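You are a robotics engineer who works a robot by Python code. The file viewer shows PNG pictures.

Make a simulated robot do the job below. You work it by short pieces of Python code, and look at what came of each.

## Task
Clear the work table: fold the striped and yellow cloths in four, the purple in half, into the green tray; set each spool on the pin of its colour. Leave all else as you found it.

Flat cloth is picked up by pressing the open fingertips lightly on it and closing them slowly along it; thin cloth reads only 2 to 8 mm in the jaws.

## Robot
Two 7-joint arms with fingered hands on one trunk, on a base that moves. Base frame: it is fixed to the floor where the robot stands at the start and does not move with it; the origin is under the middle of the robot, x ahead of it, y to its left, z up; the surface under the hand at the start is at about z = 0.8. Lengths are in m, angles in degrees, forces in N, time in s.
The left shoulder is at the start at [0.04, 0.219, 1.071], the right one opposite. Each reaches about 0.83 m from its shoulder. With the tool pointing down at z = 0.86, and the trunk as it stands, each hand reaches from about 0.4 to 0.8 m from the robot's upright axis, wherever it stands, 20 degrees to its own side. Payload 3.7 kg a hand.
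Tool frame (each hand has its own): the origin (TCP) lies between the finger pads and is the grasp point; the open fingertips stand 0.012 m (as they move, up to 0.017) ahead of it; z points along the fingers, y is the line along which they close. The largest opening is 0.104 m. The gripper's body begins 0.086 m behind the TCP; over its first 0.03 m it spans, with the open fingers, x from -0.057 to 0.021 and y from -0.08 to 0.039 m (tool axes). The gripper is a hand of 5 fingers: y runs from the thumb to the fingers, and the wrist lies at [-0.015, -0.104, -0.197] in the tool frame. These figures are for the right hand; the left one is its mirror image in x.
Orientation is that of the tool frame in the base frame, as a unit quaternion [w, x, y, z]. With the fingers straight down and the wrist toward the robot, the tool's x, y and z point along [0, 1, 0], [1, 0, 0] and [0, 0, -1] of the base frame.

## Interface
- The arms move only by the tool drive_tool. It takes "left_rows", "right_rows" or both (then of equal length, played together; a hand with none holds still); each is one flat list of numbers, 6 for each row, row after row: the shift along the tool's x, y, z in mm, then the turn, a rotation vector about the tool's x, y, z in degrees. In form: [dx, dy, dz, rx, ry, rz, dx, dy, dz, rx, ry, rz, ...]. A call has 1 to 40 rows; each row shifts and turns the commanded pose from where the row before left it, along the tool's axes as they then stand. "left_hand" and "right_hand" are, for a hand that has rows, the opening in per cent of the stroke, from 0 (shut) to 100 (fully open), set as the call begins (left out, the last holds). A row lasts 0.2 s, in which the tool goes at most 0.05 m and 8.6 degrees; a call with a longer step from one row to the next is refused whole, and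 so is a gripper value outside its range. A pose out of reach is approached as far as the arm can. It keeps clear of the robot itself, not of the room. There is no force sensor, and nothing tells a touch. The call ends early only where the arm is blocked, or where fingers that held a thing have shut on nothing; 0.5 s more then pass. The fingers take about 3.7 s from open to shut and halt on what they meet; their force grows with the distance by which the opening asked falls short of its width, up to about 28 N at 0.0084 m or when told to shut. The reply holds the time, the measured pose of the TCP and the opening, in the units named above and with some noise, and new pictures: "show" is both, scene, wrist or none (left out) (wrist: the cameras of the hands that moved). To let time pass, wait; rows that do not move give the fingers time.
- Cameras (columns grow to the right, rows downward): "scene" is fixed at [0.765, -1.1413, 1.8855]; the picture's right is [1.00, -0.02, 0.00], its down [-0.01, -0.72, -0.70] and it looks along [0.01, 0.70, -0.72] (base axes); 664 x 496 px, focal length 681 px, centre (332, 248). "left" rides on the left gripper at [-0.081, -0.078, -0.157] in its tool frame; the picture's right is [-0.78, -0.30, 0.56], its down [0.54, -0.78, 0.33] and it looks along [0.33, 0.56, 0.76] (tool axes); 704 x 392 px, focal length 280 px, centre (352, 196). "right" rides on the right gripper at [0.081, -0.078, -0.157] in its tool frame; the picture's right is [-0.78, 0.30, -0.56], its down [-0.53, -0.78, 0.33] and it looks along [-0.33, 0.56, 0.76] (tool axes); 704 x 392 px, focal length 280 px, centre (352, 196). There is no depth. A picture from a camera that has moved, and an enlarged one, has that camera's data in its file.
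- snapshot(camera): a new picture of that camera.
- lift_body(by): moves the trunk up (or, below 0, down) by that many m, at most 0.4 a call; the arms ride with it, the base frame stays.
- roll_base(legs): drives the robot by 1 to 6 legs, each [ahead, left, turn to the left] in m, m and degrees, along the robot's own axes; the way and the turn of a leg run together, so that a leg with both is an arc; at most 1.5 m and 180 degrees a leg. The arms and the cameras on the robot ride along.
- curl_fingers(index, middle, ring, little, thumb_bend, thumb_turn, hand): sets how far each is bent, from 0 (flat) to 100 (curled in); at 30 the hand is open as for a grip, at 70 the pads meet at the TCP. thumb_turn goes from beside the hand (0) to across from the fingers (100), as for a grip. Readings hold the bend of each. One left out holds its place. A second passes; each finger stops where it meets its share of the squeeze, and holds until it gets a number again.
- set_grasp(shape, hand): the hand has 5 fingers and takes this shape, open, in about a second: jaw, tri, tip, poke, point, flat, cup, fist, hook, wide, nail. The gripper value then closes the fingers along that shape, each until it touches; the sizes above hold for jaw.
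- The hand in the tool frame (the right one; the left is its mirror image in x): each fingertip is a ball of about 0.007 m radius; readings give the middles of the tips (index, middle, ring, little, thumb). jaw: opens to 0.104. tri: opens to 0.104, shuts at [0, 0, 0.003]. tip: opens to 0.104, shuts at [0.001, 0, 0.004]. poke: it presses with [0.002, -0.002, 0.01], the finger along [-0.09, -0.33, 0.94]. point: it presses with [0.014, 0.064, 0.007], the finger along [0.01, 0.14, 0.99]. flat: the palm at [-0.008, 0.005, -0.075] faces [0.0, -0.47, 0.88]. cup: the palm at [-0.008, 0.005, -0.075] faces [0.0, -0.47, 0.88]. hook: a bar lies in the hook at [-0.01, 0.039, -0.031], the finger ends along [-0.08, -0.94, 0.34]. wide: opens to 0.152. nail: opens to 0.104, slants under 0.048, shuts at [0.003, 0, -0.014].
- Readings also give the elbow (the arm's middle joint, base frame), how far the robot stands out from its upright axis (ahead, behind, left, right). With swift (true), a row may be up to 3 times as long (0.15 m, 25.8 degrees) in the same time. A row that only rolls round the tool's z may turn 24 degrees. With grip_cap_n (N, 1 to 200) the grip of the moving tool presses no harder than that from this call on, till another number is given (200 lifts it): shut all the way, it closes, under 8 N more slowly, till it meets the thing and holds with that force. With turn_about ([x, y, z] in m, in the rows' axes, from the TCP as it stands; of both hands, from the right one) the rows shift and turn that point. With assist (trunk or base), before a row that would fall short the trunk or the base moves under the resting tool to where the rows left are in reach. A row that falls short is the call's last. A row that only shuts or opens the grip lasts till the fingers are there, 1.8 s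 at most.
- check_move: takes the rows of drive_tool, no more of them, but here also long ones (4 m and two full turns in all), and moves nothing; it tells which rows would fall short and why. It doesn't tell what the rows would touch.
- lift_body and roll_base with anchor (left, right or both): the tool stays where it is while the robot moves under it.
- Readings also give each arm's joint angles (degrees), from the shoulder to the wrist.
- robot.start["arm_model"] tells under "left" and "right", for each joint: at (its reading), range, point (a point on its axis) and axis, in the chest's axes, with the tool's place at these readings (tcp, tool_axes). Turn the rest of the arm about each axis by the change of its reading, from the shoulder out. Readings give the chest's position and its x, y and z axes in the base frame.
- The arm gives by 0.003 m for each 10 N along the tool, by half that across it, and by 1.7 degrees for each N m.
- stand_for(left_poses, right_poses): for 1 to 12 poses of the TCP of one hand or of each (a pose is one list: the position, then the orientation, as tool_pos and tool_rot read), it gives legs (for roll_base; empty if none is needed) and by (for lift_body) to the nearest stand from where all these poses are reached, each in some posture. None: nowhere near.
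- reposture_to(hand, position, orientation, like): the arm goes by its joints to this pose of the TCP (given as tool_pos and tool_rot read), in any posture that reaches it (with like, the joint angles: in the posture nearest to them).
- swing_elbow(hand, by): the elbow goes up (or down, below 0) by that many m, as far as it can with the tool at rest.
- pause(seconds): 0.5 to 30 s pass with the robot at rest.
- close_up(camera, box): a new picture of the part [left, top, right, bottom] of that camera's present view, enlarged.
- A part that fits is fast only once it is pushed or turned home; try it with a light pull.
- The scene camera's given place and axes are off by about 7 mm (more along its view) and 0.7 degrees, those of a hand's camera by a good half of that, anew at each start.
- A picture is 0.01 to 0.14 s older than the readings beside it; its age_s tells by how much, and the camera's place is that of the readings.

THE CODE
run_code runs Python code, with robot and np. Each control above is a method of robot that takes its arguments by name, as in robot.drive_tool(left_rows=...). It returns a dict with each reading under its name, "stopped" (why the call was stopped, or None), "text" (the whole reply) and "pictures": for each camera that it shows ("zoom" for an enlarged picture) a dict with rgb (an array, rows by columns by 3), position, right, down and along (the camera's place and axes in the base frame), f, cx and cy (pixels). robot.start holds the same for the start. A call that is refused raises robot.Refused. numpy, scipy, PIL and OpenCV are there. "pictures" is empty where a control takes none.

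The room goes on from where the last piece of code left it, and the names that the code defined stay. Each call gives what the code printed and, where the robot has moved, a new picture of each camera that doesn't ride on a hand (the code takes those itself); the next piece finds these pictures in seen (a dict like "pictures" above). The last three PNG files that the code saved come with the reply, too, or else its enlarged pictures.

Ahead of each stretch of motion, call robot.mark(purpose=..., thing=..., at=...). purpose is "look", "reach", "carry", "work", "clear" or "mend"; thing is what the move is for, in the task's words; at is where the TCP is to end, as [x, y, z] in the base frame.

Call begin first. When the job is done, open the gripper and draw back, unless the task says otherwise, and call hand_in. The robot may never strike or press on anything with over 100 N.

Request:
begin()

```text
The code runs in /workdir/runs/start0.
time: 0.0
left_tool_pos: [0.5737, 0.1504, 1.0232]
left_tool_rot: [-0.005, 0.705, 0.709, -0.002]
left_grip_width: 0.1036
left_shape: jaw
left_bend: [30.0, 30.0, 30.0, 30.0, 30.0, 97.0]
left_fingertips: [[-0.0062, 0.058, 0.0031], [0.0114, 0.0589, 0.0041], [0.0276, 0.0601, 0.0002], [0.0433, 0.0572, -0.0195], [0.0005, -0.0594, 0.0017]]
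left_joint angles: [90.4, 32.3, -61.5, 90.6, 59.8, -96.7, 49.0]
left_elbow: [0.3171, 0.3741, 1.082]
right_tool_pos: [0.5003, -0.282, 1.0004]
right_tool_rot: [0.001, 0.705, 0.709, -0.001]
right_grip_width: 0.1036
right_shape: jaw
right_bend: [30.0, 30.0, 30.0, 30.0, 30.0, 97.0]
right_fingertips: [[0.0063, 0.0575, 0.0037], [-0.0109, 0.0589, 0.0036], [-0.0285, 0.0594, -0.0004], [-0.0436, 0.0573, -0.0197], [-0.0003, -0.0599, 0.0014]]
right_joint angles: [-27.3, 130.0, 32.5, 109.8, 94.8, -49.9, 49.4]
right_elbow: [0.152, -0.4549, 1.2511]
trunk travel left (down, up): [-0.308, 0.164]
robot x, y, heading: [0.0007, -0.0013, -0.5]
stands out: [0.65, 0.4, 0.45, 0.54]
chest position: [0.0019, -0.0006, 1.0702]
chest axes: [[1.0, 0.0, -0.0019], [0.0, 1.0, 0.0006], [0.0019, -0.0006, 1.0]]
at 0 s; pictures: scene
```

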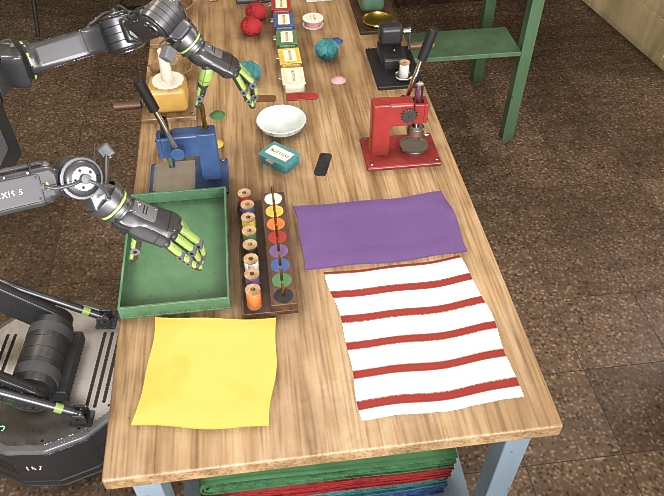

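```python
import json
from PIL import Image
print(robot.start.keys())
for k,v in robot.start.items():
    if k not in('pictures','text'): print(k,v)
p=robot.start['pictures']['scene']
print({k:v for k,v in p.items() if k!='rgb'})
r=robot.close_up(camera='scene',box=[215,175,325,325]); Image.fromarray(r['pictures']['zoom']['rgb']).save('a.png'); print(r['text'])
r=robot.snapshot(camera='left'); Image.fromarray(r['pictures']['left']['rgb']).save('b.png')
r=robot.snapshot(camera='right'); Image.fromarray(r['pictures']['right']['rgb']).save('c.png')
```

```text
dict_keys(['stopped', 'text', 'time', 'left_tool_pos', 'left_tool_rot', 'left_grip_width', 'left_shape', 'left_bend', 'left_fingertips', 'left_joint angles', 'left_elbow', 'right_tool_pos', 'right_tool_rot', 'right_grip_width', 'right_shape', 'right_bend', 'right_fingertips', 'right_joint angles', 'right_elbow', 'trunk travel left (down, up)', 'robot x, y, heading', 'stands out', 'chest position', 'chest axes', 'pictures', 'arm_model'])
stopped None
time 0.0
left_tool_pos [0.5737, 0.1504, 1.0232]
left_tool_rot [-0.005, 0.705, 0.709, -0.002]
left_grip_width 0.1036
left_shape jaw
left_bend [30.0, 30.0, 30.0, 30.0, 30.0, 97.0]
left_fingertips [[-0.0062, 0.058, 0.0031], [0.0114, 0.0589, 0.0041], [0.0276, 0.0601, 0.0002], [0.0433, 0.0572, -0.0195], [0.0005, -0.0594, 0.0017]]
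left_joint angles [90.4, 32.3, -61.5, 90.6, 59.8, -96.7, 49.0]
left_elbow [0.3171, 0.3741, 1.082]
right_tool_pos [0.5003, -0.282, 1.0004]
right_tool_rot [0.001, 0.705, 0.709, -0.001]
right_grip_width 0.1036
right_shape jaw
right_bend [30.0, 30.0, 30.0, 30.0, 30.0, 97.0]
right_fingertips [[0.0063, 0.0575, 0.0037], [-0.0109, 0.0589, 0.0036], [-0.0285, 0.0594, -0.0004], [-0.0436, 0.0573, -0.0197], [-0.0003, -0.0599, 0.0014]]
right_joint angles [-27.3, 130.0, 32.5, 109.8, 94.8, -49.9, 49.4]
right_elbow [0.152, -0.4549, 1.2511]
trunk travel left (down, up) [-0.308, 0.164]
robot x, y, heading [0.0007, -0.0013, -0.5]
stands out [0.65, 0.4, 0.45, 0.54]
chest position [0.0019, -0.0006, 1.0702]
chest axes [[1.0, 0.0, -0.0019], [0.0, 1.0, 0.0006], [0.0019, -0.0006, 1.0]]
arm_model {'left': {'at': [90.4, 32.28, -61.5, 90.56, 59.75, -96.71, 48.96], 'range': [[-66.0, 170.0], [-23.0, 147.0], [-147.0, 147.0], [2.0, 144.0], [-164.0, 164.0], [-115.0, 115.0], [-172.0, 172.0]], 'point': [[0.038, 0.1513, 0.0006], [0.038, 0.2198, 0.0005], [0.1184, 0.2706, 0.0012], [0.3155, 0.3744, 0.0124], [0.3753, 0.3148, 0.0578], [0.4662, 0.1659, 0.1537], [0.4991, 0.1662, 0.1096]], 'axis': [[0.0, -1.0, 0.0006], [-0.0089, 0.0006, 1.0], [-0.8454, -0.5341, -0.0072], [0.2626, -0.4039, -0.8763], [-0.4569, 0.7479, -0.4816], [-0.6019, -0.6586, -0.4516], [-0.5971, -0.0044, 0.8022]], 'slides': [False, False, False, False, False, False, False], 'tcp': [0.5696, 0.1518, -0.0442], 'tool_axes': [[-0.0047, 1.0, 0.002], [1.0, 0.0048, -0.0059], [-0.0059, 0.0019, -1.0]]}, 'right': {'at': [-27.34, 129.97, 32.47, 109.78, 94.77, -49.91, 49.38], 'range': [[-66.0, 170.0], [-23.0, 147.0], [-147.0, 147.0], [2.0, 144.0], [-164.0, 164.0], [-115.0, 115.0], [-172.0, 172.0]], 'point': [[0.038, -0.1499, 0.0008], [0.038, -0.2185, 0.0008],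 [0.066, -0.2914, 0.0552], [0.15, -0.4545, 0.1817], [0.2353, -0.4119, 0.1724], [0.3913, -0.2957, 0.13], [0.4246, -0.2957, 0.0862]], 'axis': [[0.0, -1.0, 0.0006], [-0.8892, 0.0003, 0.4576], [0.294, -0.766, 0.5717], [-0.1814, 0.5425, 0.8202], [0.7835, 0.5838, -0.2128], [0.6073, -0.6471, 0.4609], [0.6051, 0.0007, -0.7962]], 'slides': [False, False, False, False, False, False, False], 'tcp': [0.4965, -0.2807, -0.0668], 'tool_axes': [[-0.0046, 1.0, -0.0026], [1.0, 0.0046, 0.0041], [0.0041, -0.0026, -1.0]]}}
{'position': array([ 0.765 , -1.1413,  1.8855]), 'right': array([ 0.9998, -0.0184,  0.    ]), 'down': array([-0.0132, -0.7187, -0.6952]), 'along': array([ 0.0128,  0.6951, -0.7188]), 'f': 681.4, 'cx': 332.0, 'cy': 248.0, 'age_s': 0.088}
3.31 times; it has an f, cx and cy of its own
at 0 s; pictures: a.png, b.png, c.png
```

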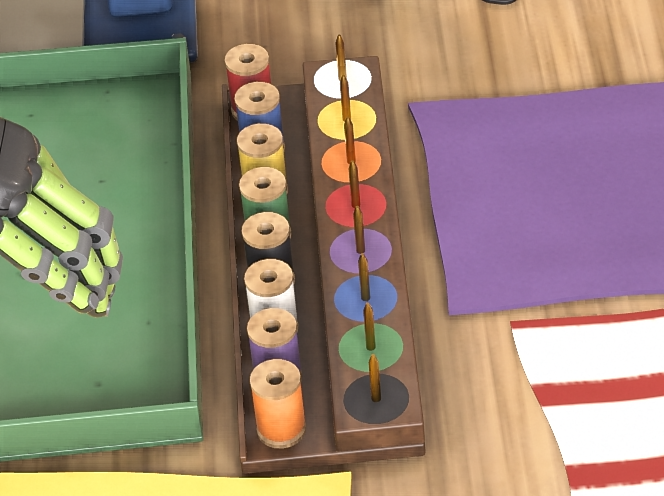

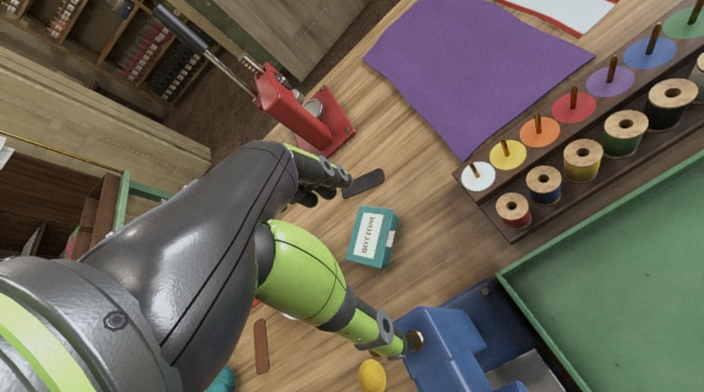

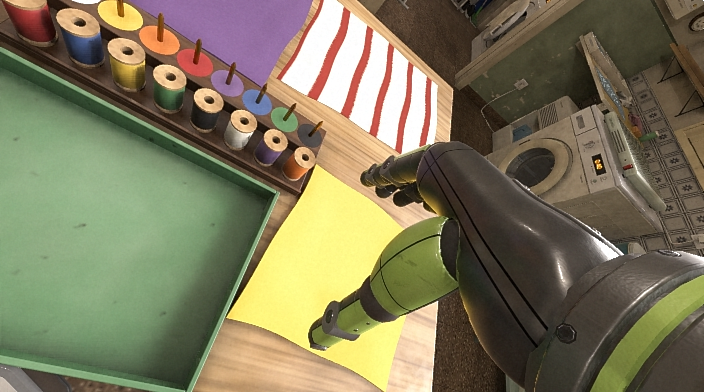

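```python
import cv2
from scipy.spatial.transform import Rotation as Rot
from scipy.optimize import least_squares
np.set_printoptions(precision=4,suppress=True,linewidth=160)
def ray(p,u,v):
    d=np.array(p['along'])+np.array(p['right'])*(u-p['cx'])/p['f']+np.array(p['down'])*(v-p['cy'])/p['f']
    return np.array(p['position']),d/np.linalg.norm(d)
def onz(p,u,v,z=0.8):
    o,d=ray(p,u,v); return o+d*(z-o[2])/d[2]
def proj(p,X):
    X=np.array(X,float)-p['position']; z=X@p['along']
    return np.stack([p['cx']+p['f']*(X@p['right'])/z,p['cy']+p['f']*(X@p['down'])/z],-1)
def tri(*obs):
    A=np.zeros((3,3));b=np.zeros(3);rs=[]
    for p,u,v in obs:
        o,d=ray(p,u,v);M=np.eye(3)-np.outer(d,d);A+=M;b+=M@o;rs.append((o,M))
    X=np.linalg.solve(A,b)
    return X,[round(float(np.linalg.norm(M@(X-o))),4) for o,M in rs]
def zoom(cam,box,name=None):
    r=robot.close_up(camera=cam,box=[int(b) for b in box]); p=r['pictures']['zoom']
    if name: Image.fromarray(p['rgb']).save(name)
    return p
def snap(cam,name=None):
    p=robot.snapshot(camera=cam)['pictures'][cam]
    if name: Image.fromarray(p['rgb']).save(name)
    return p
S0=snap('scene');L0=snap('left');R0=snap('right')
Z1=zoom('scene',[215,175,325,325],'a.png')
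ZL1=zoom('left',[440,0,704,250],'b.png')
ZR1=zoom('right',[0,0,340,200],'c.png')
for p in (Z1,ZL1,ZR1): print({k:v for k,v in p.items() if k!='rgb'},p['rgb'].shape)
for n,pts in dict(yellow=[(155,318),(276,318),(269,427),(132,424)],striped=[(325,272),(462,257),(523,397),(361,418)],purple=[(294,205),(442,191),(466,252),(305,268)],table=[(104,481),(562,428),(152,20),(385,100)]).items():
    print(n,[onz(S0,*q).round(3).tolist() for q in pts])
```

```text
{'position': array([ 0.765 , -1.1413,  1.8855]), 'right': array([ 0.9998, -0.0184,  0.    ]), 'down': array([-0.0132, -0.7187, -0.6952]), 'along': array([ 0.0128,  0.6951, -0.7188]), 'f': 2253.1, 'cx': 537.0, 'cy': 241.4, 'age_s': 0.088} (496, 664, 3)
{'position': array([0.4979, 0.0673, 1.1806]), 'right': array([-0.2989, -0.7763, -0.5548]), 'down': array([-0.7817,  0.5327, -0.3241]), 'along': array([ 0.5472,  0.3369, -0.7662]), 'f': 439.5, 'cx': 152.1, 'cy': 307.3, 'age_s': 0.02} (392, 704, 3)
{'position': array([ 0.4219, -0.2006,  1.1567]), 'right': array([ 0.2983, -0.7733,  0.5595]), 'down': array([-0.7752, -0.5383, -0.3308]), 'along': array([ 0.557 , -0.335 , -0.7599]), 'f': 549.4, 'cx': 689.9, 'cy': 384.2, 'age_s': 0.03} (392, 704, 3)
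yellow [[0.424, -0.281, 0.8], [0.668, -0.286, 0.8], [0.665, -0.53, 0.8], [0.422, -0.519, 0.8]]
striped [[0.768, -0.163, 0.8], [1.068, -0.124, 0.8], [1.127, -0.477, 0.8], [0.828, -0.515, 0.8]]
purple [[0.697, 0.051, 0.8], [1.053, 0.095, 0.8], [1.079, -0.109, 0.8], [0.725, -0.15, 0.8]]
table [[0.395, -0.624, 0.8], [1.182, -0.541, 0.8], [0.214, 0.958, 0.8], [0.944, 0.483, 0.8]]
at 0 s; pictures: a.png, b.png, c.png
```

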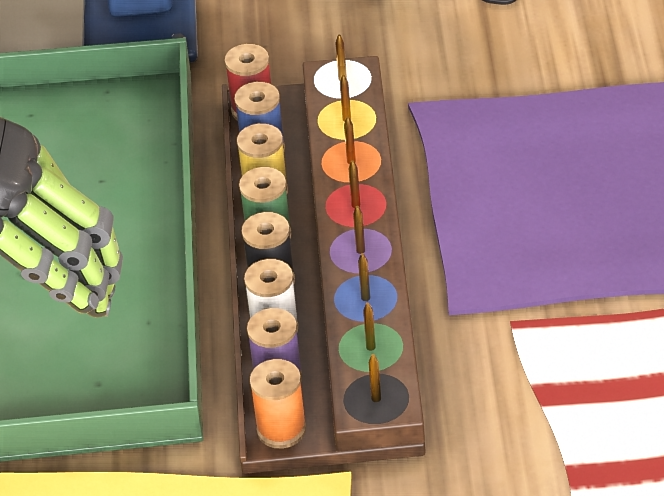

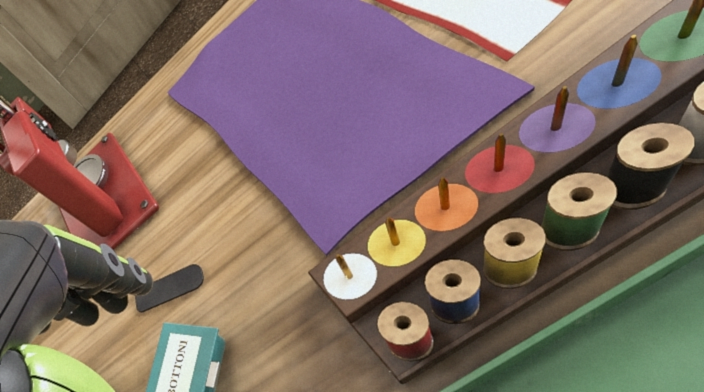

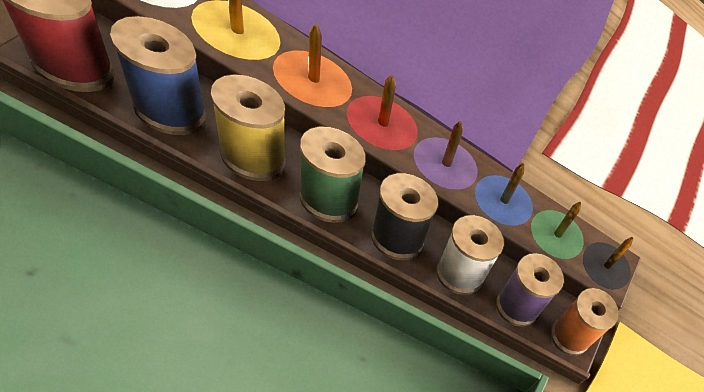

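```python
sp_names=['red','blue','yellow','green','black','white','purple','orange']
spS=[(247,58),(257.5,96),(260,139),(263,183),(266,228),(269.5,276),(272,326),(275.5,379)]
spL=[(403,323),(452,281),(515,239),(581,195),(656,145),None,None,None]
spR=[None,(155,44),(250,101),(334,151),(410,196),(479,238),(541,275),(598,309)]
for n,a,b,c in zip(sp_names,spS,spL,spR):
    obs=[(Z1,*a)]+([(ZL1,*b)] if b else [])+([(ZR1,*c)] if c else [])
    print(n,tri(*obs), tri((ZL1,*b),(ZR1,*c)) if b and c else '')
pin_names=['white','yellow','orange','red','purple','blue','green','black']
pS=[(343,78),(347,119),(351.5,161),(356,204.5),(361,250),(365.5,297),(371,347),(376.5,398)]
pL=[(350,276),(397,242),(446,206),(500,168),(557,127),(619,83),(686,35),None]
pR=[None,(236,29),(312,78),(383,122),(445,163),(503,200),(557,234),(607,265)]
for n,a,b,c in zip(pin_names,pS,pL,pR):
    obs=[(Z1,*a)]+([(ZL1,*b)] if b else [])+([(ZR1,*c)] if c else [])
    print(n,tri(*obs), tri((ZL1,*b),(ZR1,*c)) if b and c else '')
tS=[(339.5,34),(344.5,77),(349,119),(353,162),(358,206),(363,254),(368,303),(374,355)]
tL=[(339,257),(390,220),(444,178),(502,136),(565,87),(634,35),None,None]
tR=[None,None,(316,25),(391,76),(460,122),(522,163),(579,202),(631,238)]
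for n,a,b,c in zip(pin_names,tS,tL,tR):
    obs=[(Z1,*a)]+([(ZL1,*b)] if b else [])+([(ZR1,*c)] if c else [])
    print('tip',n,tri(*obs), tri((ZL1,*b),(ZR1,*c)) if b and c else '')
zoom('scene',[110,170,300,330],'a.png');zoom('scene',[280,180,540,430],'b.png');zoom('scene',[100,300,300,450],'c.png')
```

```text
red (array([0.5934, 0.0387, 0.8564]), [0.008, 0.008]) 
blue (array([ 0.6073, -0.0031,  0.8638]), [0.0126, 0.0071, 0.0112]) (array([0.6147, 0.0011, 0.8621]), [0.0064, 0.0064])
yellow (array([ 0.6117, -0.0443,  0.8628]), [0.0127, 0.0066, 0.0112]) (array([ 0.6186, -0.0405,  0.8622]), [0.0062, 0.0062])
green (array([ 0.6163, -0.0847,  0.8614]), [0.0127, 0.0063, 0.0114]) (array([ 0.6229, -0.0811,  0.8615]), [0.0064, 0.0064])
black (array([ 0.6206, -0.1259,  0.8613]), [0.0124, 0.0058, 0.0113]) (array([ 0.6265, -0.1225,  0.8624]), [0.0062, 0.0062])
white (array([ 0.6225, -0.1736,  0.869 ]), [0.0103, 0.0103]) 
purple (array([ 0.6272, -0.2135,  0.8668]), [0.0109, 0.0109]) 
orange (array([ 0.6324, -0.2542,  0.8644]), [0.0112, 0.0112]) 
white (array([0.6562, 0.0467, 0.8301]), [0.0069, 0.0069]) 
yellow (array([0.6643, 0.0021, 0.8379]), [0.0119, 0.0068, 0.0111]) (array([0.671 , 0.0061, 0.8373]), [0.0067, 0.0067])
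orange (array([ 0.6691, -0.0382,  0.8365]), [0.012, 0.0064, 0.011]) (array([ 0.6755, -0.0345,  0.8364]), [0.0064, 0.0064])
red (array([ 0.6737, -0.0792,  0.8357]), [0.0119, 0.0064, 0.0116]) (array([ 0.6796, -0.0758,  0.8364]), [0.007, 0.007])
purple (array([ 0.6782, -0.1198,  0.8342]), [0.0117, 0.0058, 0.0113]) (array([ 0.6834, -0.1165,  0.8358]), [0.0066, 0.0066])
blue (array([ 0.6825, -0.1609,  0.8334]), [0.0116, 0.0055, 0.0114]) (array([ 0.6872, -0.1575,  0.8357]), [0.0067, 0.0067])
green (array([ 0.6874, -0.2025,  0.8323]), [0.0116, 0.0053, 0.0118]) (array([ 0.6913, -0.1988,  0.8355]), [0.0069, 0.0069])
black (array([ 0.6904, -0.2484,  0.8389]), [0.0108, 0.0108]) 
tip white (array([0.6556, 0.0474, 0.87  ]), [0.0062, 0.0062]) 
tip yellow (array([0.6607, 0.006 , 0.8669]), [0.0062, 0.0062]) 
tip orange (array([ 0.6691, -0.0385,  0.875 ]), [0.0114, 0.0068, 0.0111]) (array([ 0.6757, -0.0348,  0.8747]), [0.0069, 0.0069])
tip red (array([ 0.6734, -0.0786,  0.8739]), [0.0113, 0.0067, 0.0113]) (array([ 0.6796, -0.0754,  0.8739]), [0.0071, 0.0071])
tip purple (array([ 0.6782, -0.1197,  0.8739]), [0.0112, 0.0063, 0.0108]) (array([ 0.6844, -0.1168,  0.8741]), [0.0066, 0.0066])
tip blue (array([ 0.683 , -0.1608,  0.8732]), [0.0116, 0.0058, 0.011]) (array([ 0.6882, -0.1575,  0.8749]), [0.0064, 0.0064])
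tip green (array([ 0.6848, -0.2072,  0.8796]), [0.01, 0.01]) 
tip black (array([ 0.6901, -0.2477,  0.8773]), [0.01, 0.01])
at 0 s; pictures: a.png, b.png, c.png
```

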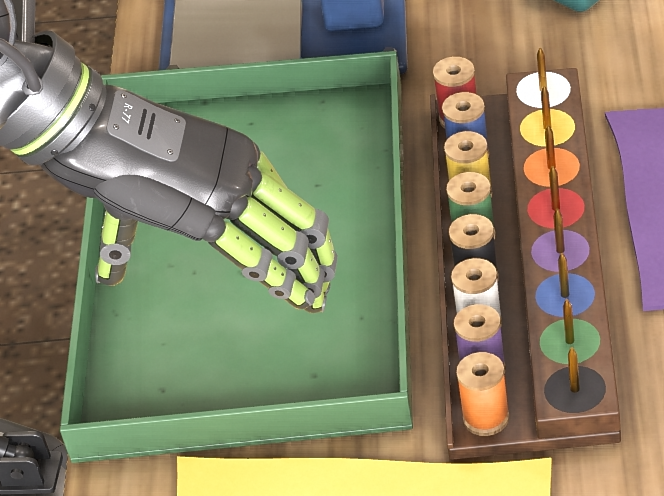

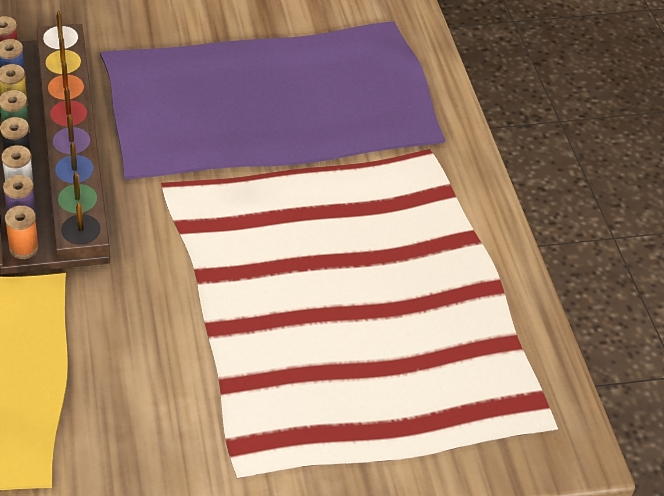

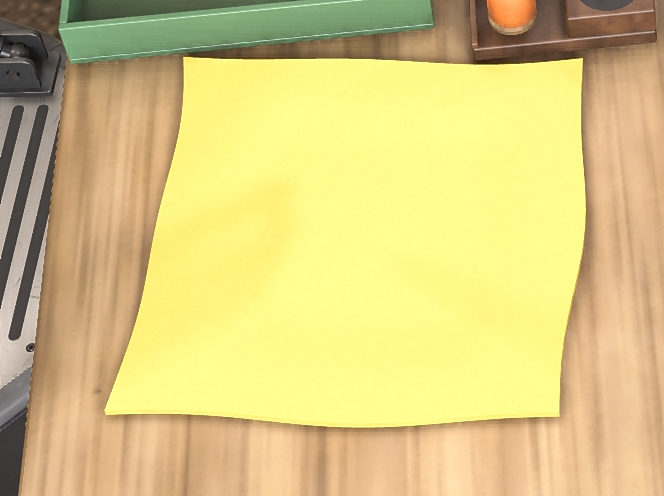

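```python
a=zoom('right',[215,150,440,392],'a.png');b=zoom('scene',[0,250,200,496],'b.png');c=zoom('scene',[90,400,580,496],'c.png')
for z in (0,0.15,0.25,0.3): print(z,[onz(S0,*q,z).round(3).tolist() for q in [(105,470),(50,482),(0,478),(108,420),(0,320),(60,330)]])
```

```text
0 [[0.118, -0.21, 0.0], [-0.033, -0.244, 0.0], [-0.182, -0.229, 0.0], [0.092, -0.045, -0.0], [-0.367, 0.354, -0.0], [-0.146, 0.306, 0.0]]
0.15 [[0.169, -0.284, 0.15], [0.03, -0.315, 0.15], [-0.107, -0.301, 0.15], [0.146, -0.133, 0.15], [-0.277, 0.235, 0.15], [-0.074, 0.191, 0.15]]
0.25 [[0.203, -0.333, 0.25], [0.072, -0.363, 0.25], [-0.056, -0.35, 0.25], [0.181, -0.191, 0.25], [-0.217, 0.155, 0.25], [-0.026, 0.114, 0.25]]
0.3 [[0.221, -0.358, 0.3], [0.094, -0.386, 0.3], [-0.031, -0.374, 0.3], [0.199, -0.22, 0.3], [-0.187, 0.116, 0.3], [-0.001, 0.076, 0.3]]
at 0 s; pictures: a.png, b.png, c.png
```

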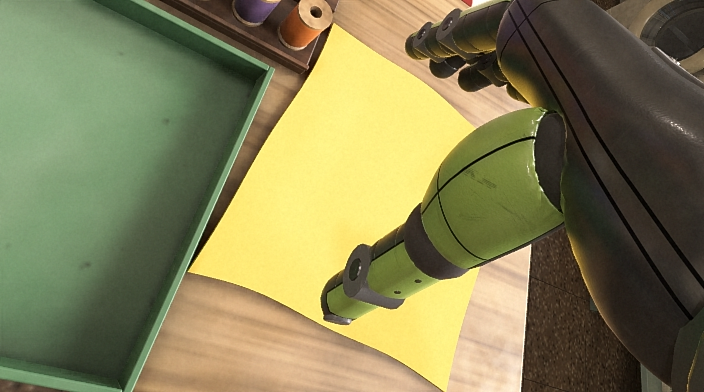

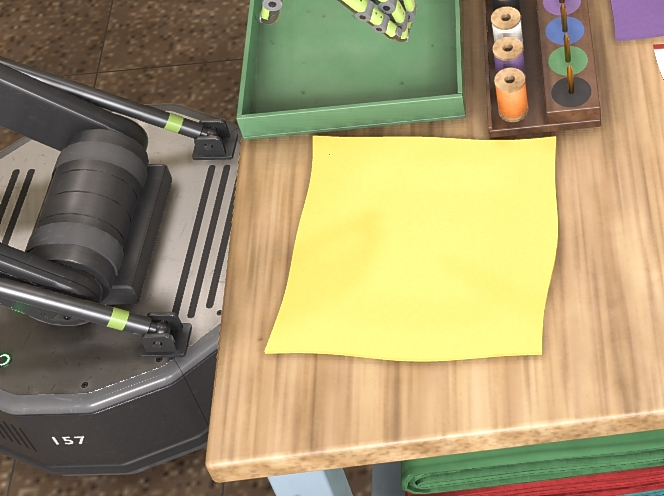

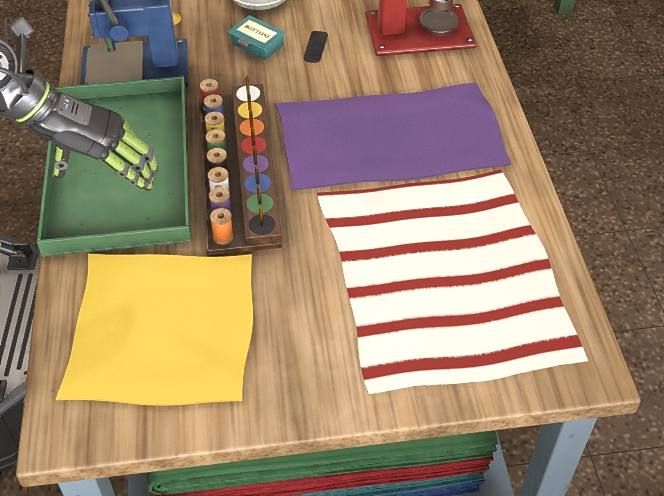

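```python
ZL2=zoom('left',[340,0,704,200],'a.png');ZR2=zoom('right',[230,0,480,200],'b.png');ZL3=zoom('left',[330,170,704,392],'c.png')
```

```text
at 0 s; pictures: a.png, b.png, c.png
```

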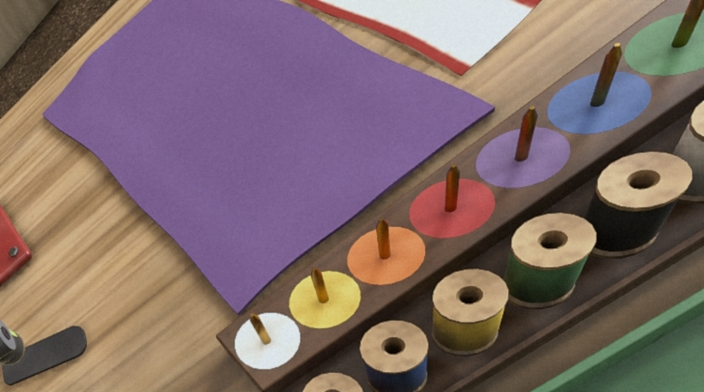

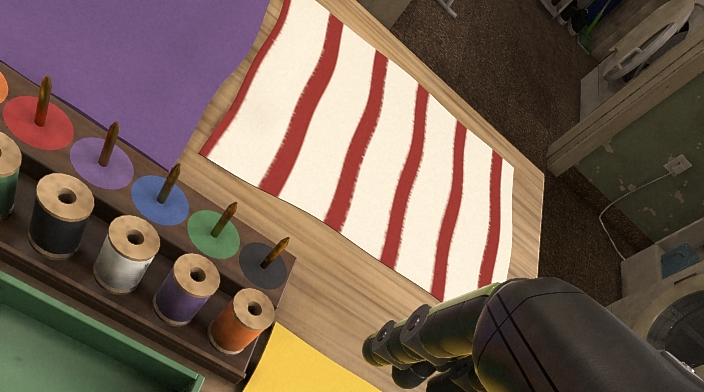

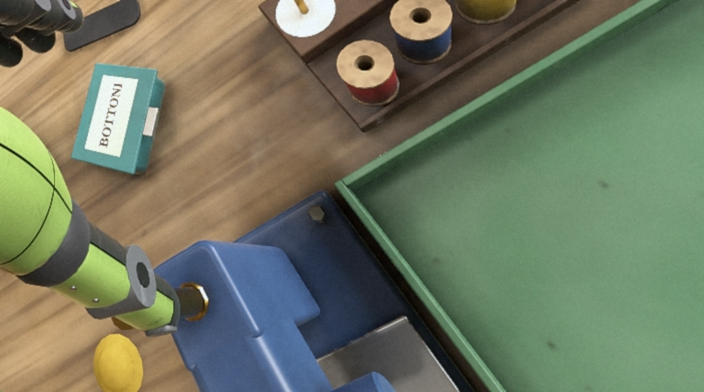

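```python
ZS_tray=zoom('scene',[110,170,300,330]);ZS_far=zoom('scene',[280,180,540,430]);ZS_y=zoom('scene',[100,300,300,450]);ZS_c=zoom('scene',[90,400,580,496]);ZR_y=zoom('right',[215,150,440,392])
OBS=[]  # cam, view id, pic, u, v, point
def ob(cam,vid,p,pt,uv,s=1.0):
    if uv is not None: OBS.append((cam,vid,{k:v for k,v in p.items() if k!='rgb'},uv[0],uv[1],pt,s))
for n,a,b,c in zip(sp_names,spS,spL,spR):
    ob('scene','S',Z1,'sp_'+n,a);ob('left','L0',ZL1,'sp_'+n,b);ob('right','R0',ZR1,'sp_'+n,c)
for n,a,b,c in zip(pin_names,pS,pL,pR):
    ob('scene','S',Z1,'disc_'+n,a);ob('left','L0',ZL1,'disc_'+n,b);ob('right','R0',ZR1,'disc_'+n,c)
for n,a,b,c in zip(pin_names,tS,tL,tR):
    ob('scene','S',Z1,'tip_'+n,a,1.5);ob('left','L0',ZL1,'tip_'+n,b,1.5);ob('right','R0',ZR1,'tip_'+n,c,1.5)
# cloth corners
ob('scene','S',ZS_far,'c_pNL',(100,52));ob('left','L0',ZL2,'c_pNL',(238,311))
ob('scene','S',ZS_far,'c_pFL',(394,22));ob('left','L0',ZL2,'c_pFL',(43,116))
ob('scene','S',ZS_far,'c_pNR',(125,178));ob('left','L0',ZL2,'c_pNR',(495,108))
ob('scene','S',ZS_far,'c_sNL',(161,183));ob('left','L0',ZL2,'c_sNL',(461,74));ob('right','R0',ZR2,'c_sNL',(199,153))
ob('scene','S',ZS_far,'c_sFR',(558,429));ob('right','R0',ZR2,'c_sFR',(513,166))
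ob('scene','S',ZS_y,'c_yFL',(583,58));ob('right','R0',ZR_y,'c_yFL',(334,23))
ob('scene','S',ZS_y,'c_yNL',(183,57));ob('right','R0',ZR_y,'c_yNL',(189,271))
ob('scene','S',ZS_y,'c_yNR',(105,413));ob('right','R0',ZR_y,'c_yNR',(446,391),2)
ob('scene','S',ZS_c,'t_FR',(640,402),2);ob('right','R0',ZR2,'t_FR',(544,174),2)
ob('scene','S',ZS_tray,'tray_FL',(397,50),1.5);ob('left','L0',ZL3,'tray_FL',(335,184),1.5)
ob('scene','S',ZS_tray,'tray_FR',(409,394),1.5);ob('right','R0',ZR_y,'tray_FR',(274,69),1.5)
ob('scene','S',ZS_tray,'tray_NR',(61,427),1.5);ob('right','R0',ZR_y,'tray_NR',(130,395),4)
ob('scene','S',Z1,'rack_FL',(378,56),1.5);ob('left','L0',ZL2,'rack_FL',(217,337),1.5)
ob('scene','S',Z1,'rack_FR',(423,424),1.5);ob('right','R0',ZR2,'rack_FR',(296,258),1.5)
CAL={c:np.zeros(6) for c in('scene','left','right')};VERR={};PTS={}
def corr(p,c,v=None):
    R=np.array([p['right'],p['down'],p['along']]).T
    R2=R@Rot.from_rotvec(c[3:]).as_matrix(); pos=np.array(p['position'])+R@c[:3]
    if v is not None:
        pos=pos+v[:3]; R2=Rot.from_rotvec(v[3:]).as_matrix()@R2
    q=dict(p);q.update(position=pos,right=R2[:,0],down=R2[:,1],along=R2[:,2]);return q
def cp(p,cam,vid=None): return corr(p,CAL[cam],VERR.get(vid))
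ZPRI=[]
def BA(verbose=True,extra=None):
    names=sorted({o[5] for o in OBS}); names=[n for n in names if sum(o[5]==n for o in OBS)>=2]
    obs=[o for o in OBS if o[5] in names]
    vids=sorted({o[1] for o in obs if o[0]!='scene'})
    X0=[PTS[n] if n in PTS else tri(*[(o[2],o[3],o[4]) for o in obs if o[5]==n])[0] for n in names]
    cams=['scene','left','right']
    x0=np.concatenate([CAL[c] for c in cams]+[VERR.get(v,np.zeros(6)) for v in vids]+X0+[[0.8,0.86,0.835,0.873]])
    def unpack(x):
        C={c:x[6*i:6*i+6] for i,c in enumerate(cams)};k=18
        V={v:x[k+6*i:k+6*i+6] for i,v in enumerate(vids)};k+=6*len(vids)
        P={n:x[k+3*i:k+3*i+3] for i,n in enumerate(names)};return C,V,P,x[-4:]
    def f(x):
        C,V,P,h=unpack(x);r=[];cache={}
        for cam,vid,p,u,v,n,s in obs:
            key=(vid,p['f'],p['cx'],p['cy'])
            if key not in cache: cache[key]=corr(p,C[cam],V.get(vid))
            r+=list((proj(cache[key],P[n])-[u,v])/(s*1.2))
        for c in cams:
            st,sr=(0.005,0.0075) if c=='scene' else (0.0025,0.0045)
            r+=list(C[c][:3]/st/np.array([1,1,1.5]))+list(C[c][3:]/sr)
        for v in vids: r+=list(V[v][:3]/0.002)+list(V[v][3:]/0.003)
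        for n in names:
            if n[:2] in('c_',): r.append((P[n][2]-h[0]-0.002)/0.001)
            if n[:2] in('t_',): r.append((P[n][2]-h[0])/0.002)
            if n[:3]=='sp_': r.append((P[n][2]-h[1])/0.0003)
            if n[:5]=='disc_': r.append((P[n][2]-h[2])/0.0003)
            if n[:4]=='tip_':
                r.append((P[n][2]-h[3])/0.0003)
                if 'disc_'+n[4:] in P: r+=list((P[n][:2]-P['disc_'+n[4:]][:2])/0.0003)
        for z,s in ZPRI: r.append((h[0]-z)/s)
        if extra: r+=list(extra(C,V,P,h))
        return np.array(r)
    s=least_squares(f,x0,loss='soft_l1',x_scale=0.01)
    C,V,P,h=unpack(s.x);CAL.update(C);VERR.update(V);PTS.update(P)
    res=f(s.x)[:2*len(obs)].reshape(-1,2)
    if verbose:
        print('rms',np.sqrt((res**2).mean()),'heights',h)
        for c in cams: print(c,C[c][:3]*1000,np.degrees(C[c][3:]))
        for v in vids: print(v,V[v][:3]*1000,np.degrees(V[v][3:]))
        for o,e in zip(obs,res):
            if np.abs(e).max()>2.2: print('out',o[1],o[5],e)
    return h
h=BA()
for n,P in PTS.items(): print(n,P)
```

```text
rms 0.34915264984501415 heights [0.7956 0.854  0.8267 0.8664]
scene [0.6254 0.3381 2.8221] [0.1585 0.7897 0.144 ]
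left [-1.8383 -1.4696 -0.5307] [ 0.2578 -0.3075 -0.1453]
right [-0.6846  2.5971  0.5282] [-0.1862 -0.1571 -0.238 ]
L0 [0.9197 0.2557 1.0125] [ 0.0136 -0.194   0.0269]
R0 [-1.0599 -0.3488 -0.7851] [-0.0172  0.1432  0.0425]
c_pFL [1.0761 0.1012 0.7976]
c_pNL [0.7198 0.0538 0.7982]
c_pNR [ 0.7472 -0.1474  0.7972]
c_sFR [ 1.1476 -0.4725  0.7978]
c_sNL [ 0.7867 -0.1546  0.7959]
c_yFL [ 0.6869 -0.279   0.7983]
c_yNL [ 0.4433 -0.2714  0.7977]
c_yNR [ 0.4378 -0.5131  0.7975]
disc_black [ 0.7027 -0.2443  0.8267]
disc_blue [ 0.694  -0.1598  0.8267]
disc_green [ 0.6982 -0.202   0.8266]
disc_orange [ 0.6816 -0.0338  0.8267]
disc_purple [ 0.6899 -0.1178  0.8267]
disc_red [ 0.6858 -0.076   0.8268]
disc_white [0.673  0.0507 0.8267]
disc_yellow [0.6773 0.0082 0.8267]
rack_FL [0.697  0.076  0.8243]
rack_FR [ 0.7312 -0.2642  0.8251]
sp_black [ 0.6309 -0.1241  0.8541]
sp_blue [0.6185 0.0022 0.8539]
sp_green [ 0.6268 -0.0818  0.8539]
sp_orange [ 0.6433 -0.2507  0.8539]
sp_purple [ 0.639  -0.2082  0.854 ]
sp_red [0.6089 0.0423 0.854 ]
sp_white [ 0.6351 -0.1662  0.854 ]
sp_yellow [ 0.6225 -0.0402  0.854 ]
t_FR [ 1.203  -0.5341  0.7954]
tip_black [ 0.7027 -0.2442  0.8664]
tip_blue [ 0.694  -0.1598  0.8665]
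tip_green [ 0.6982 -0.202   0.8664]
tip_orange [ 0.6816 -0.0339  0.8664]
tip_purple [ 0.69   -0.1178  0.8664]
tip_red [ 0.6857 -0.0759  0.8664]
tip_white [0.673  0.0507 0.8664]
tip_yellow [0.6772 0.0082 0.8663]
tray_FL [0.5595 0.0968 0.8267]
tray_FR [ 0.5943 -0.2476  0.8275]
tray_NR [ 0.375  -0.2702  0.8283]
at 0 s; pictures: 022_zoom.png, 023_zoom.png, 024_zoom.png
```

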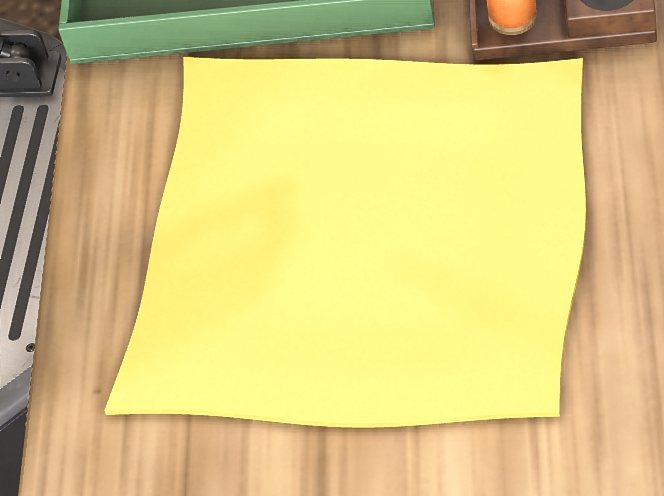

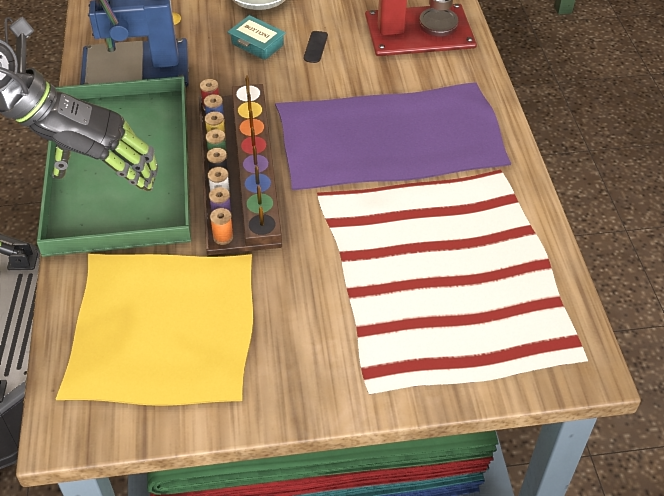

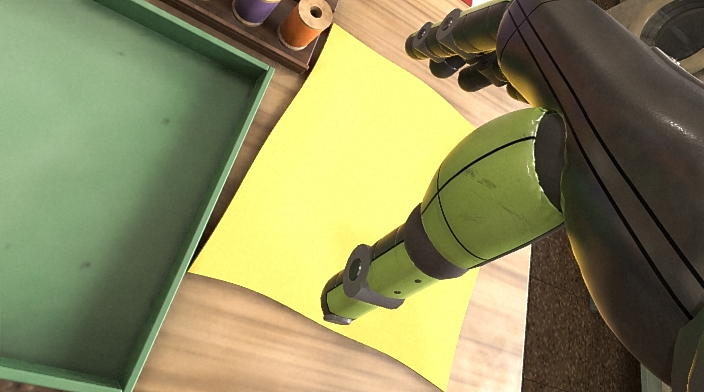

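```python
ZT=0.797
def ortho(p,x0,x1,y0,y1,z=None,res=0.001,name=None,grid=0.05,marks=()):
    z=ZT+0.002 if z is None else z
    xs=np.arange(x0,x1,res);ys=np.arange(y1,y0,-res)
    X,Y=np.meshgrid(xs,ys);uv=proj(p,np.stack([X,Y,np.full_like(X,z)],-1)).astype(np.float32)
    im=cv2.remap(np.ascontiguousarray(p['rgb']),uv[...,0]-0.5,uv[...,1]-0.5,cv2.INTER_CUBIC)
    if name:
        g=im.copy()
        if grid:
            for x in np.arange(np.ceil(x0/grid)*grid,x1,grid):
                c=int(round((x-x0)/res));g[:,c:c+1]=(g[:,c:c+1]*0.6).astype(np.uint8);cv2.putText(g,'%.2f'%x,(c+2,12),0,0.35,(0,255,255),1)
            for y in np.arange(np.ceil(y0/grid)*grid,y1,grid):
                c=int(round((y1-y)/res));g[c:c+1]=(g[c:c+1]*0.6).astype(np.uint8);cv2.putText(g,'%.2f'%y,(2,c-2),0,0.35,(0,255,255),1)
        for m in marks: cv2.circle(g,(int((m[0]-x0)/res),int((y1-m[1])/res)),3,(0,0,255),-1)
        Image.fromarray(g).save(name)
    return im
SC=cp(snap('scene'),'scene')
ortho(SC,0.25,1.3,-0.7,0.4,name='a.png',res=0.0012,grid=0.1)
AM=robot.start['arm_model']
def fk(hand,q,full=False):
    m=AM[hand];R=np.eye(3);t=np.zeros(3);pts=[]
    for a0,pt,ax,a in zip(m['at'],m['point'],m['axis'],q):
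        pt=np.array(pt);ax=np.array(ax)/np.linalg.norm(ax)
        pts.append(R@pt+t)
        Rj=Rot.from_rotvec(ax*np.radians(a-a0)).as_matrix()
        t=R@(pt-Rj@pt)+t;R=R@Rj
    T=np.array(m['tool_axes']).T
    if full: return R@np.array(m['tcp'])+t,R@T,pts
    return R@np.array(m['tcp'])+t,R@T
for hd in('left','right'): print(fk(hd,AM[hd]['at'],True))
for n,q in dict(NR=(104,481),FR=(562,428),N2=(141,130),F2=(400,100)).items(): print(n,onz(SC,*q,ZT))
for q in [(190,90),(167,46),(150,88),(143,80),(178,157),(200,130)]: print(q,onz(SC,*q,0.9))
zoom('scene',[100,0,300,200],'b.png');
```

```text
(array([ 0.5696,  0.1518, -0.0442]), array([[-0.0047,  1.    , -0.0059],
       [ 1.    ,  0.0048,  0.0019],
       [ 0.002 , -0.0059, -1.    ]]), [array([0.038 , 0.1513, 0.0006]), array([0.038 , 0.2198, 0.0005]), array([0.1184, 0.2706, 0.0012]), array([0.3155, 0.3744, 0.0124]), array([0.3753, 0.3148, 0.0578]), array([0.4662, 0.1659, 0.1537]), array([0.4991, 0.1662, 0.1096])])
(array([ 0.4965, -0.2807, -0.0668]), array([[-0.0046,  1.    ,  0.0041],
       [ 1.    ,  0.0046, -0.0026],
       [-0.0026,  0.0041, -1.    ]]), [array([ 0.038 , -0.1499,  0.0008]), array([ 0.038 , -0.2185,  0.0008]), array([ 0.066 , -0.2914,  0.0552]), array([ 0.15  , -0.4545,  0.1817]), array([ 0.2353, -0.4119,  0.1724]), array([ 0.3913, -0.2957,  0.13  ]), array([ 0.4246, -0.2957,  0.0862])])
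NR [ 0.4105 -0.6161  0.797 ]
FR [ 1.2008 -0.5381  0.797 ]
N2 [0.3103 0.3657 0.797 ]
F2 [1.0153 0.4947 0.797 ]
(190, 90) [0.4513 0.3951 0.9   ]
(167, 46) [0.361 0.62  0.9  ]
(150, 88) [0.3466 0.4062 0.9   ]
(143, 80) [0.3223 0.4448 0.9   ]
(178, 157) [0.4557 0.1166 0.9   ]
(200, 130) [0.4954 0.2204 0.9   ]
at 0 s; pictures: a.png, b.png
```

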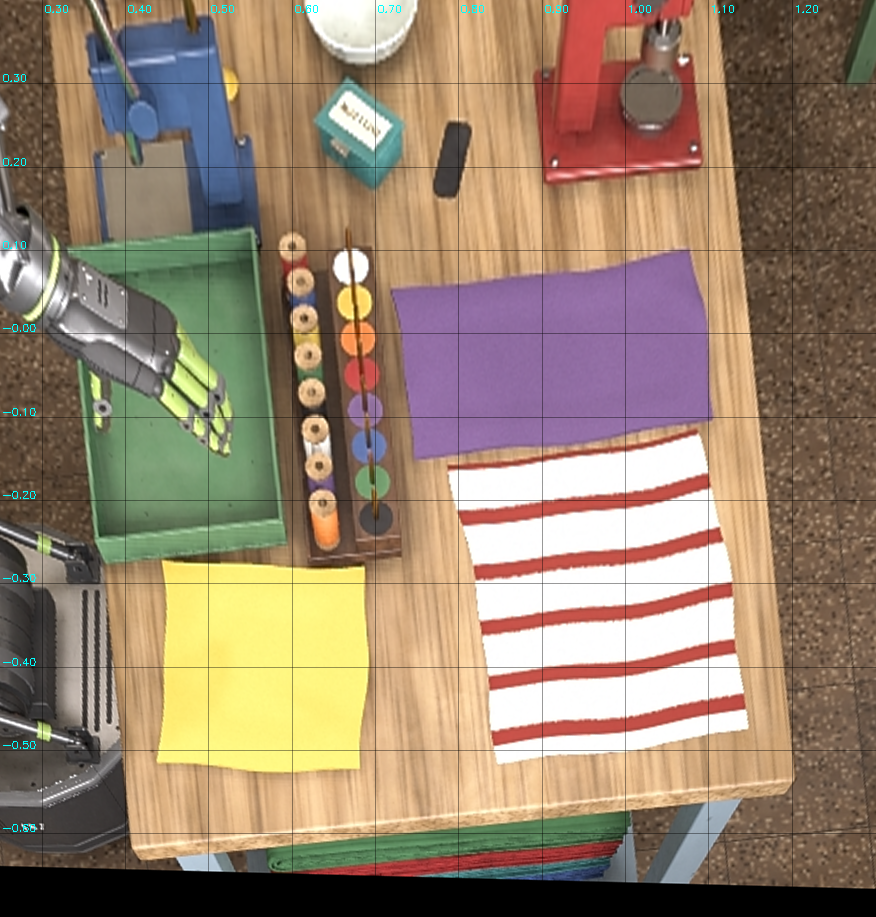

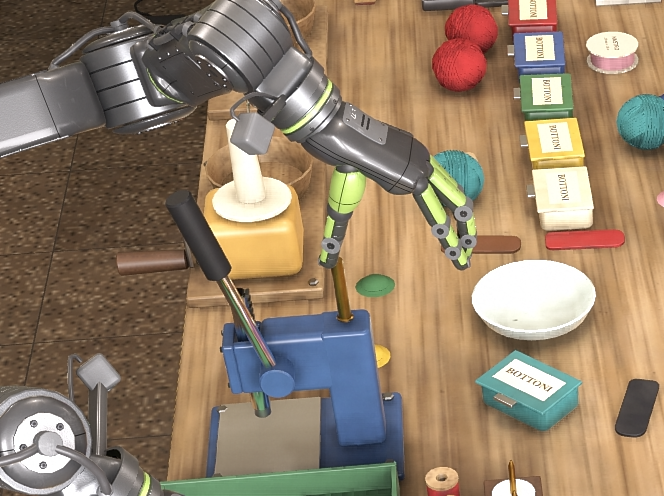

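```python
ZP=cp(zoom('scene',[100,0,300,200]),'scene')
def ony(p,u,v,y):
    o,d=ray(p,u,v); return o+d*(y-o[1])/d[1]
print('base corners',[onz(ZP,*q,ZT+0.012).round(3) for q in [(213,406),(400,394)]])
print('rod',tri((ZP,338,259),(cp(ZL3,'left','L0'),178,300)),tri((ZP,346,318),(cp(ZL3,'left','L0'),193,302)))
for y in (0.10,0.12,0.14,0.16): print(y,'lever end',ony(ZP,180,198,y),'pivot',ony(ZP,278,380,y),'rod',ony(ZP,338,259,y))
for hd in('left','right'):
    q=list(AM[hd]['at']);
    for e in (2,15,30,45):
        q[3]=e;_,_,pts=fk(hd,q,True);print(hd,e,np.linalg.norm(pts[5]-pts[1]))
Image.fromarray(ZP['rgb']).save('b.png')
```

```text
base corners [array([0.366, 0.207, 0.809]), array([0.552, 0.223, 0.809])]
rod (array([0.5202, 0.1418, 1.0229]), [0.0051, 0.0051]) (array([0.5196, 0.1686, 0.9424]), [0.0004, 0.0004])
0.1 lever end [0.41   0.1    1.1144] pivot [0.4619 0.1    0.9237] rod [0.533  0.1    1.0532]
0.12 lever end [0.4043 0.12   1.102 ] pivot [0.457  0.12   0.9082] rod [0.5292 0.12   1.0398]
0.14 lever end [0.3985 0.14   1.0896] pivot [0.4521 0.14   0.8927] rod [0.5255 0.14   1.0264]
0.16 lever end [0.3928 0.16   1.0772] pivot [0.4472 0.16   0.8773] rod [0.5217 0.16   1.013 ]
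left 2 0.6106907525361662
left 15 0.6100841426527047
left 30 0.5996592119098193
left 45 0.5789916515671689
right 2 0.6104975580711285
right 15 0.6099045909909169
right 30 0.5994981624112057
right 45 0.5788517510579716
at 0 s; pictures: b.png
```

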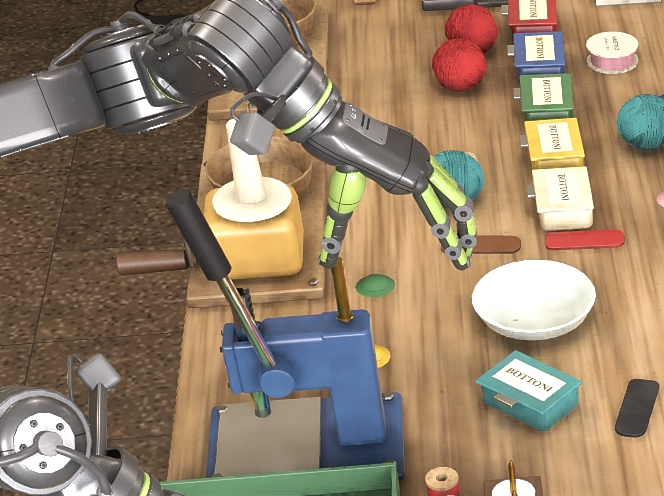

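```python
from scipy.interpolate import CubicSpline, PchipInterpolator
from scipy.spatial.transform import Slerp
def q2R(q): return Rot.from_quat([q[1],q[2],q[3],q[0]])
def R2q(R): x=R.as_quat(); return [float(x[3]),float(x[0]),float(x[1]),float(x[2])]
DOWN=Rot.from_matrix(np.array([[0,1,0],[1,0,0],[0,0,-1.]]).T)
def ori(yaw=0,pitch=0,lean=0):
    # yaw: fingers' heading; pitch>0: tips point forward; lean>0: top of hand goes to its left
    return Rot.from_euler('z',yaw,degrees=True)*Rot.from_euler('x',-lean,degrees=True)*Rot.from_euler('y',-pitch,degrees=True)*DOWN
CMD={};LAST={}
def sync(r,hands=('left','right')):
    for h in hands: CMD[h]=(np.array(r[h+'_tool_pos'],float),q2R(r[h+'_tool_rot']))
def note(r):
    LAST.clear();LAST.update(r);return r
def status(r=None,hands=('left','right')):
    r=r or LAST
    print('t',r['time'],'stopped',r['stopped'],'base',r['robot x, y, heading'],'chest z',r['chest position'][2])
    for h in hands:
        p=np.array(r[h+'_tool_pos']);e=(q2R(r[h+'_tool_rot'])*CMD[h][1].inv()).as_rotvec(degrees=True)
        print(' ',h,p,'err mm',((p-CMD[h][0])*1000).round(1),'deg',e.round(1),'w',r[h+'_grip_width'],'bend',r[h+'_bend'],'\n     q',r[h+'_joint angles'],'elbow',r[h+'_elbow'])
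def rows_of(h,poses):
    p,R=CMD[h];out=[]
    for p2,R2 in poses:
        out+=list(R.inv().apply(np.array(p2)-p)*1000)+list((R.inv()*R2).as_rotvec(degrees=True));p,R=np.array(p2),R2
    return [float(round(x,4)) for x in out]
def curve(h,wps,start=None):
    p0,R0=start or CMD[h];P=[p0];Rs=[R0]
    for w in wps:
        if isinstance(w,tuple) and len(w)==2: P.append(np.array(w[0],float));Rs.append(w[1])
        else: P.append(np.array(w,float));Rs.append(Rs[-1])
    return np.array(P),Rs
def plan(spec,v=0.03,w=6.0,n=None,ease=True,lin=False):
    cs={h:curve(h,wps) for h,wps in spec.items()}
    seg=np.max([[max(np.linalg.norm(P[i+1]-P[i])/v,np.degrees((Rs[i].inv()*Rs[i+1]).magnitude())/w,1e-3) for i in range(len(P)-1)] for P,Rs in cs.values()],axis=0)
    s=np.concatenate([[0],np.cumsum(seg)])
    N=n or max(1,int(np.ceil(s[-1]*(1.25 if ease else 1))))
    while True:
        t=np.arange(1,N+1)/N
        if ease and N>3: t=0.6*t+0.4*(3*t**2-2*t**3)
        t=np.clip(t*s[-1],0,s[-1]);out={}
        for h,(P,Rs) in cs.items():
            pp=np.stack([np.interp(t,s,P[:,k]) for k in range(3)],1) if lin or len(P)<3 else PchipInterpolator(s,P)(t)
            rr=Slerp(s,Rot.concatenate(Rs))(t);out[h]=[(pp[i],rr[i]) for i in range(N)]
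        rw=[np.array(rows_of(h,o)).reshape(-1,6) for h,o in out.items()]
        if max(np.linalg.norm(x[:,:3],axis=1).max() for x in rw)<49 and max(np.linalg.norm(x[:,3:],axis=1).max() for x in rw)<8.4: return out
        N+=1
def chk(pl,full=False):
    kw={h+'_rows':rows_of(h,o) for h,o in pl.items()}
    r=robot.check_move(**kw);print('check:',r['text'][:900]);return r
def run(pl,grip=None,**kw):
    N=len(next(iter(pl.values())))
    for i in range(0,N,40):
        a={h+'_rows':rows_of(h,o[i:i+40]) for h,o in pl.items()}
        if grip and i==0: a.update({h+'_hand':float(g) for h,g in grip.items()})
        r=note(robot.drive_tool(**a,**kw))
        if r['stopped']:
            print('STOPPED',r['stopped']);print(r['text'][:500]);sync(r,list(pl));return r
        for h,o in pl.items(): CMD[h]=(np.array(o[min(i+39,N-1)][0]),o[min(i+39,N-1)][1])
    return r
def go(spec,grip=None,v=0.03,w=6.0,n=None,ease=True,lin=False,**kw): return run(plan(spec,v,w,n,ease,lin),grip,**kw)
def resync(hands=('left','right')):
    sync(LAST,hands)
robot.mark(purpose='reach',thing='yellow cloth',at=[0.566,-0.40,0.81])
r=note(robot.lift_body(by=0.12));print(r['stopped'])
r=note(robot.roll_base(legs=[[0.04,-0.40,0.5]]));sync(r);status();print(r['text'])
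L1=snap('left','a.png');R1=snap('right','b.png')
```

```text
None
t 5.2 stopped None base [0.038, -0.3999, 0.7] chest z 1.1912
  left [ 0.614  -0.2434  1.1436] err mm [0. 0. 0.] deg [0. 0. 0.] w 0.1036 bend [30.0, 30.0, 30.0, 30.0, 30.0, 97.0] 
     q [90.4, 32.3, -61.5, 90.7, 59.8, -96.8, 49.0] elbow [0.3548, -0.022, 1.2032]
  right [ 0.5458 -0.6768  1.1206] err mm [0. 0. 0.] deg [0. 0. 0.] w 0.1036 bend [30.0, 30.0, 30.0, 30.0, 30.0, 97.0] 
     q [-27.2, 129.9, 32.2, 109.9, 94.8, -49.8, 49.4] elbow [0.199, -0.853, 1.3729]
time: 5.2
left_tool_pos: [0.614, -0.2434, 1.1436]
left_tool_rot: [-0.006, 0.702, 0.713, -0.002]
left_grip_width: 0.1036
left_shape: jaw
left_bend: [30.0, 30.0, 30.0, 30.0, 30.0, 97.0]
left_fingertips: [[-0.0062, 0.058, 0.0031], [0.0114, 0.0589, 0.0041], [0.0276, 0.0601, 0.0002], [0.0433, 0.0572, -0.0195], [0.0005, -0.0594, 0.0017]]
left_joint angles: [90.4, 32.3, -61.5, 90.7, 59.8, -96.8, 49.0]
left_elbow: [0.3548, -0.022, 1.2032]
right_tool_pos: [0.5458, -0.6768, 1.1206]
right_tool_rot: [-0.001, 0.702, 0.713, -0.001]
right_grip_width: 0.1036
right_shape: jaw
right_bend: [30.0, 30.0, 30.0, 30.0, 30.0, 97.0]
right_fingertips: [[0.0063, 0.0575, 0.0037], [-0.0109, 0.0589, 0.0036], [-0.0285, 0.0594, -0.0004], [-0.0436, 0.0573, -0.0197], [-0.0003, -0.0599, 0.0014]]
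right_joint angles: [-27.2, 129.9, 32.2, 109.9, 94.8, -49.8, 49.4]
right_elbow: [0.199, -0.853, 1.3729]
trunk travel left (down, up): [-0.428, 0.043]
robot x, y, heading: [0.038, -0.3999, 0.7]
stands out: [0.65, 0.32, 0.45, 0.54]
chest position: [0.0449, -0.4013, 1.1912]
chest axes: [[0.9999, 0.0118, -0.0025], [-0.0118, 0.9999, 0.0014], [0.0026, -0.0013, 1.0]]
at 5 s; pictures: scene, a.png, b.png
```

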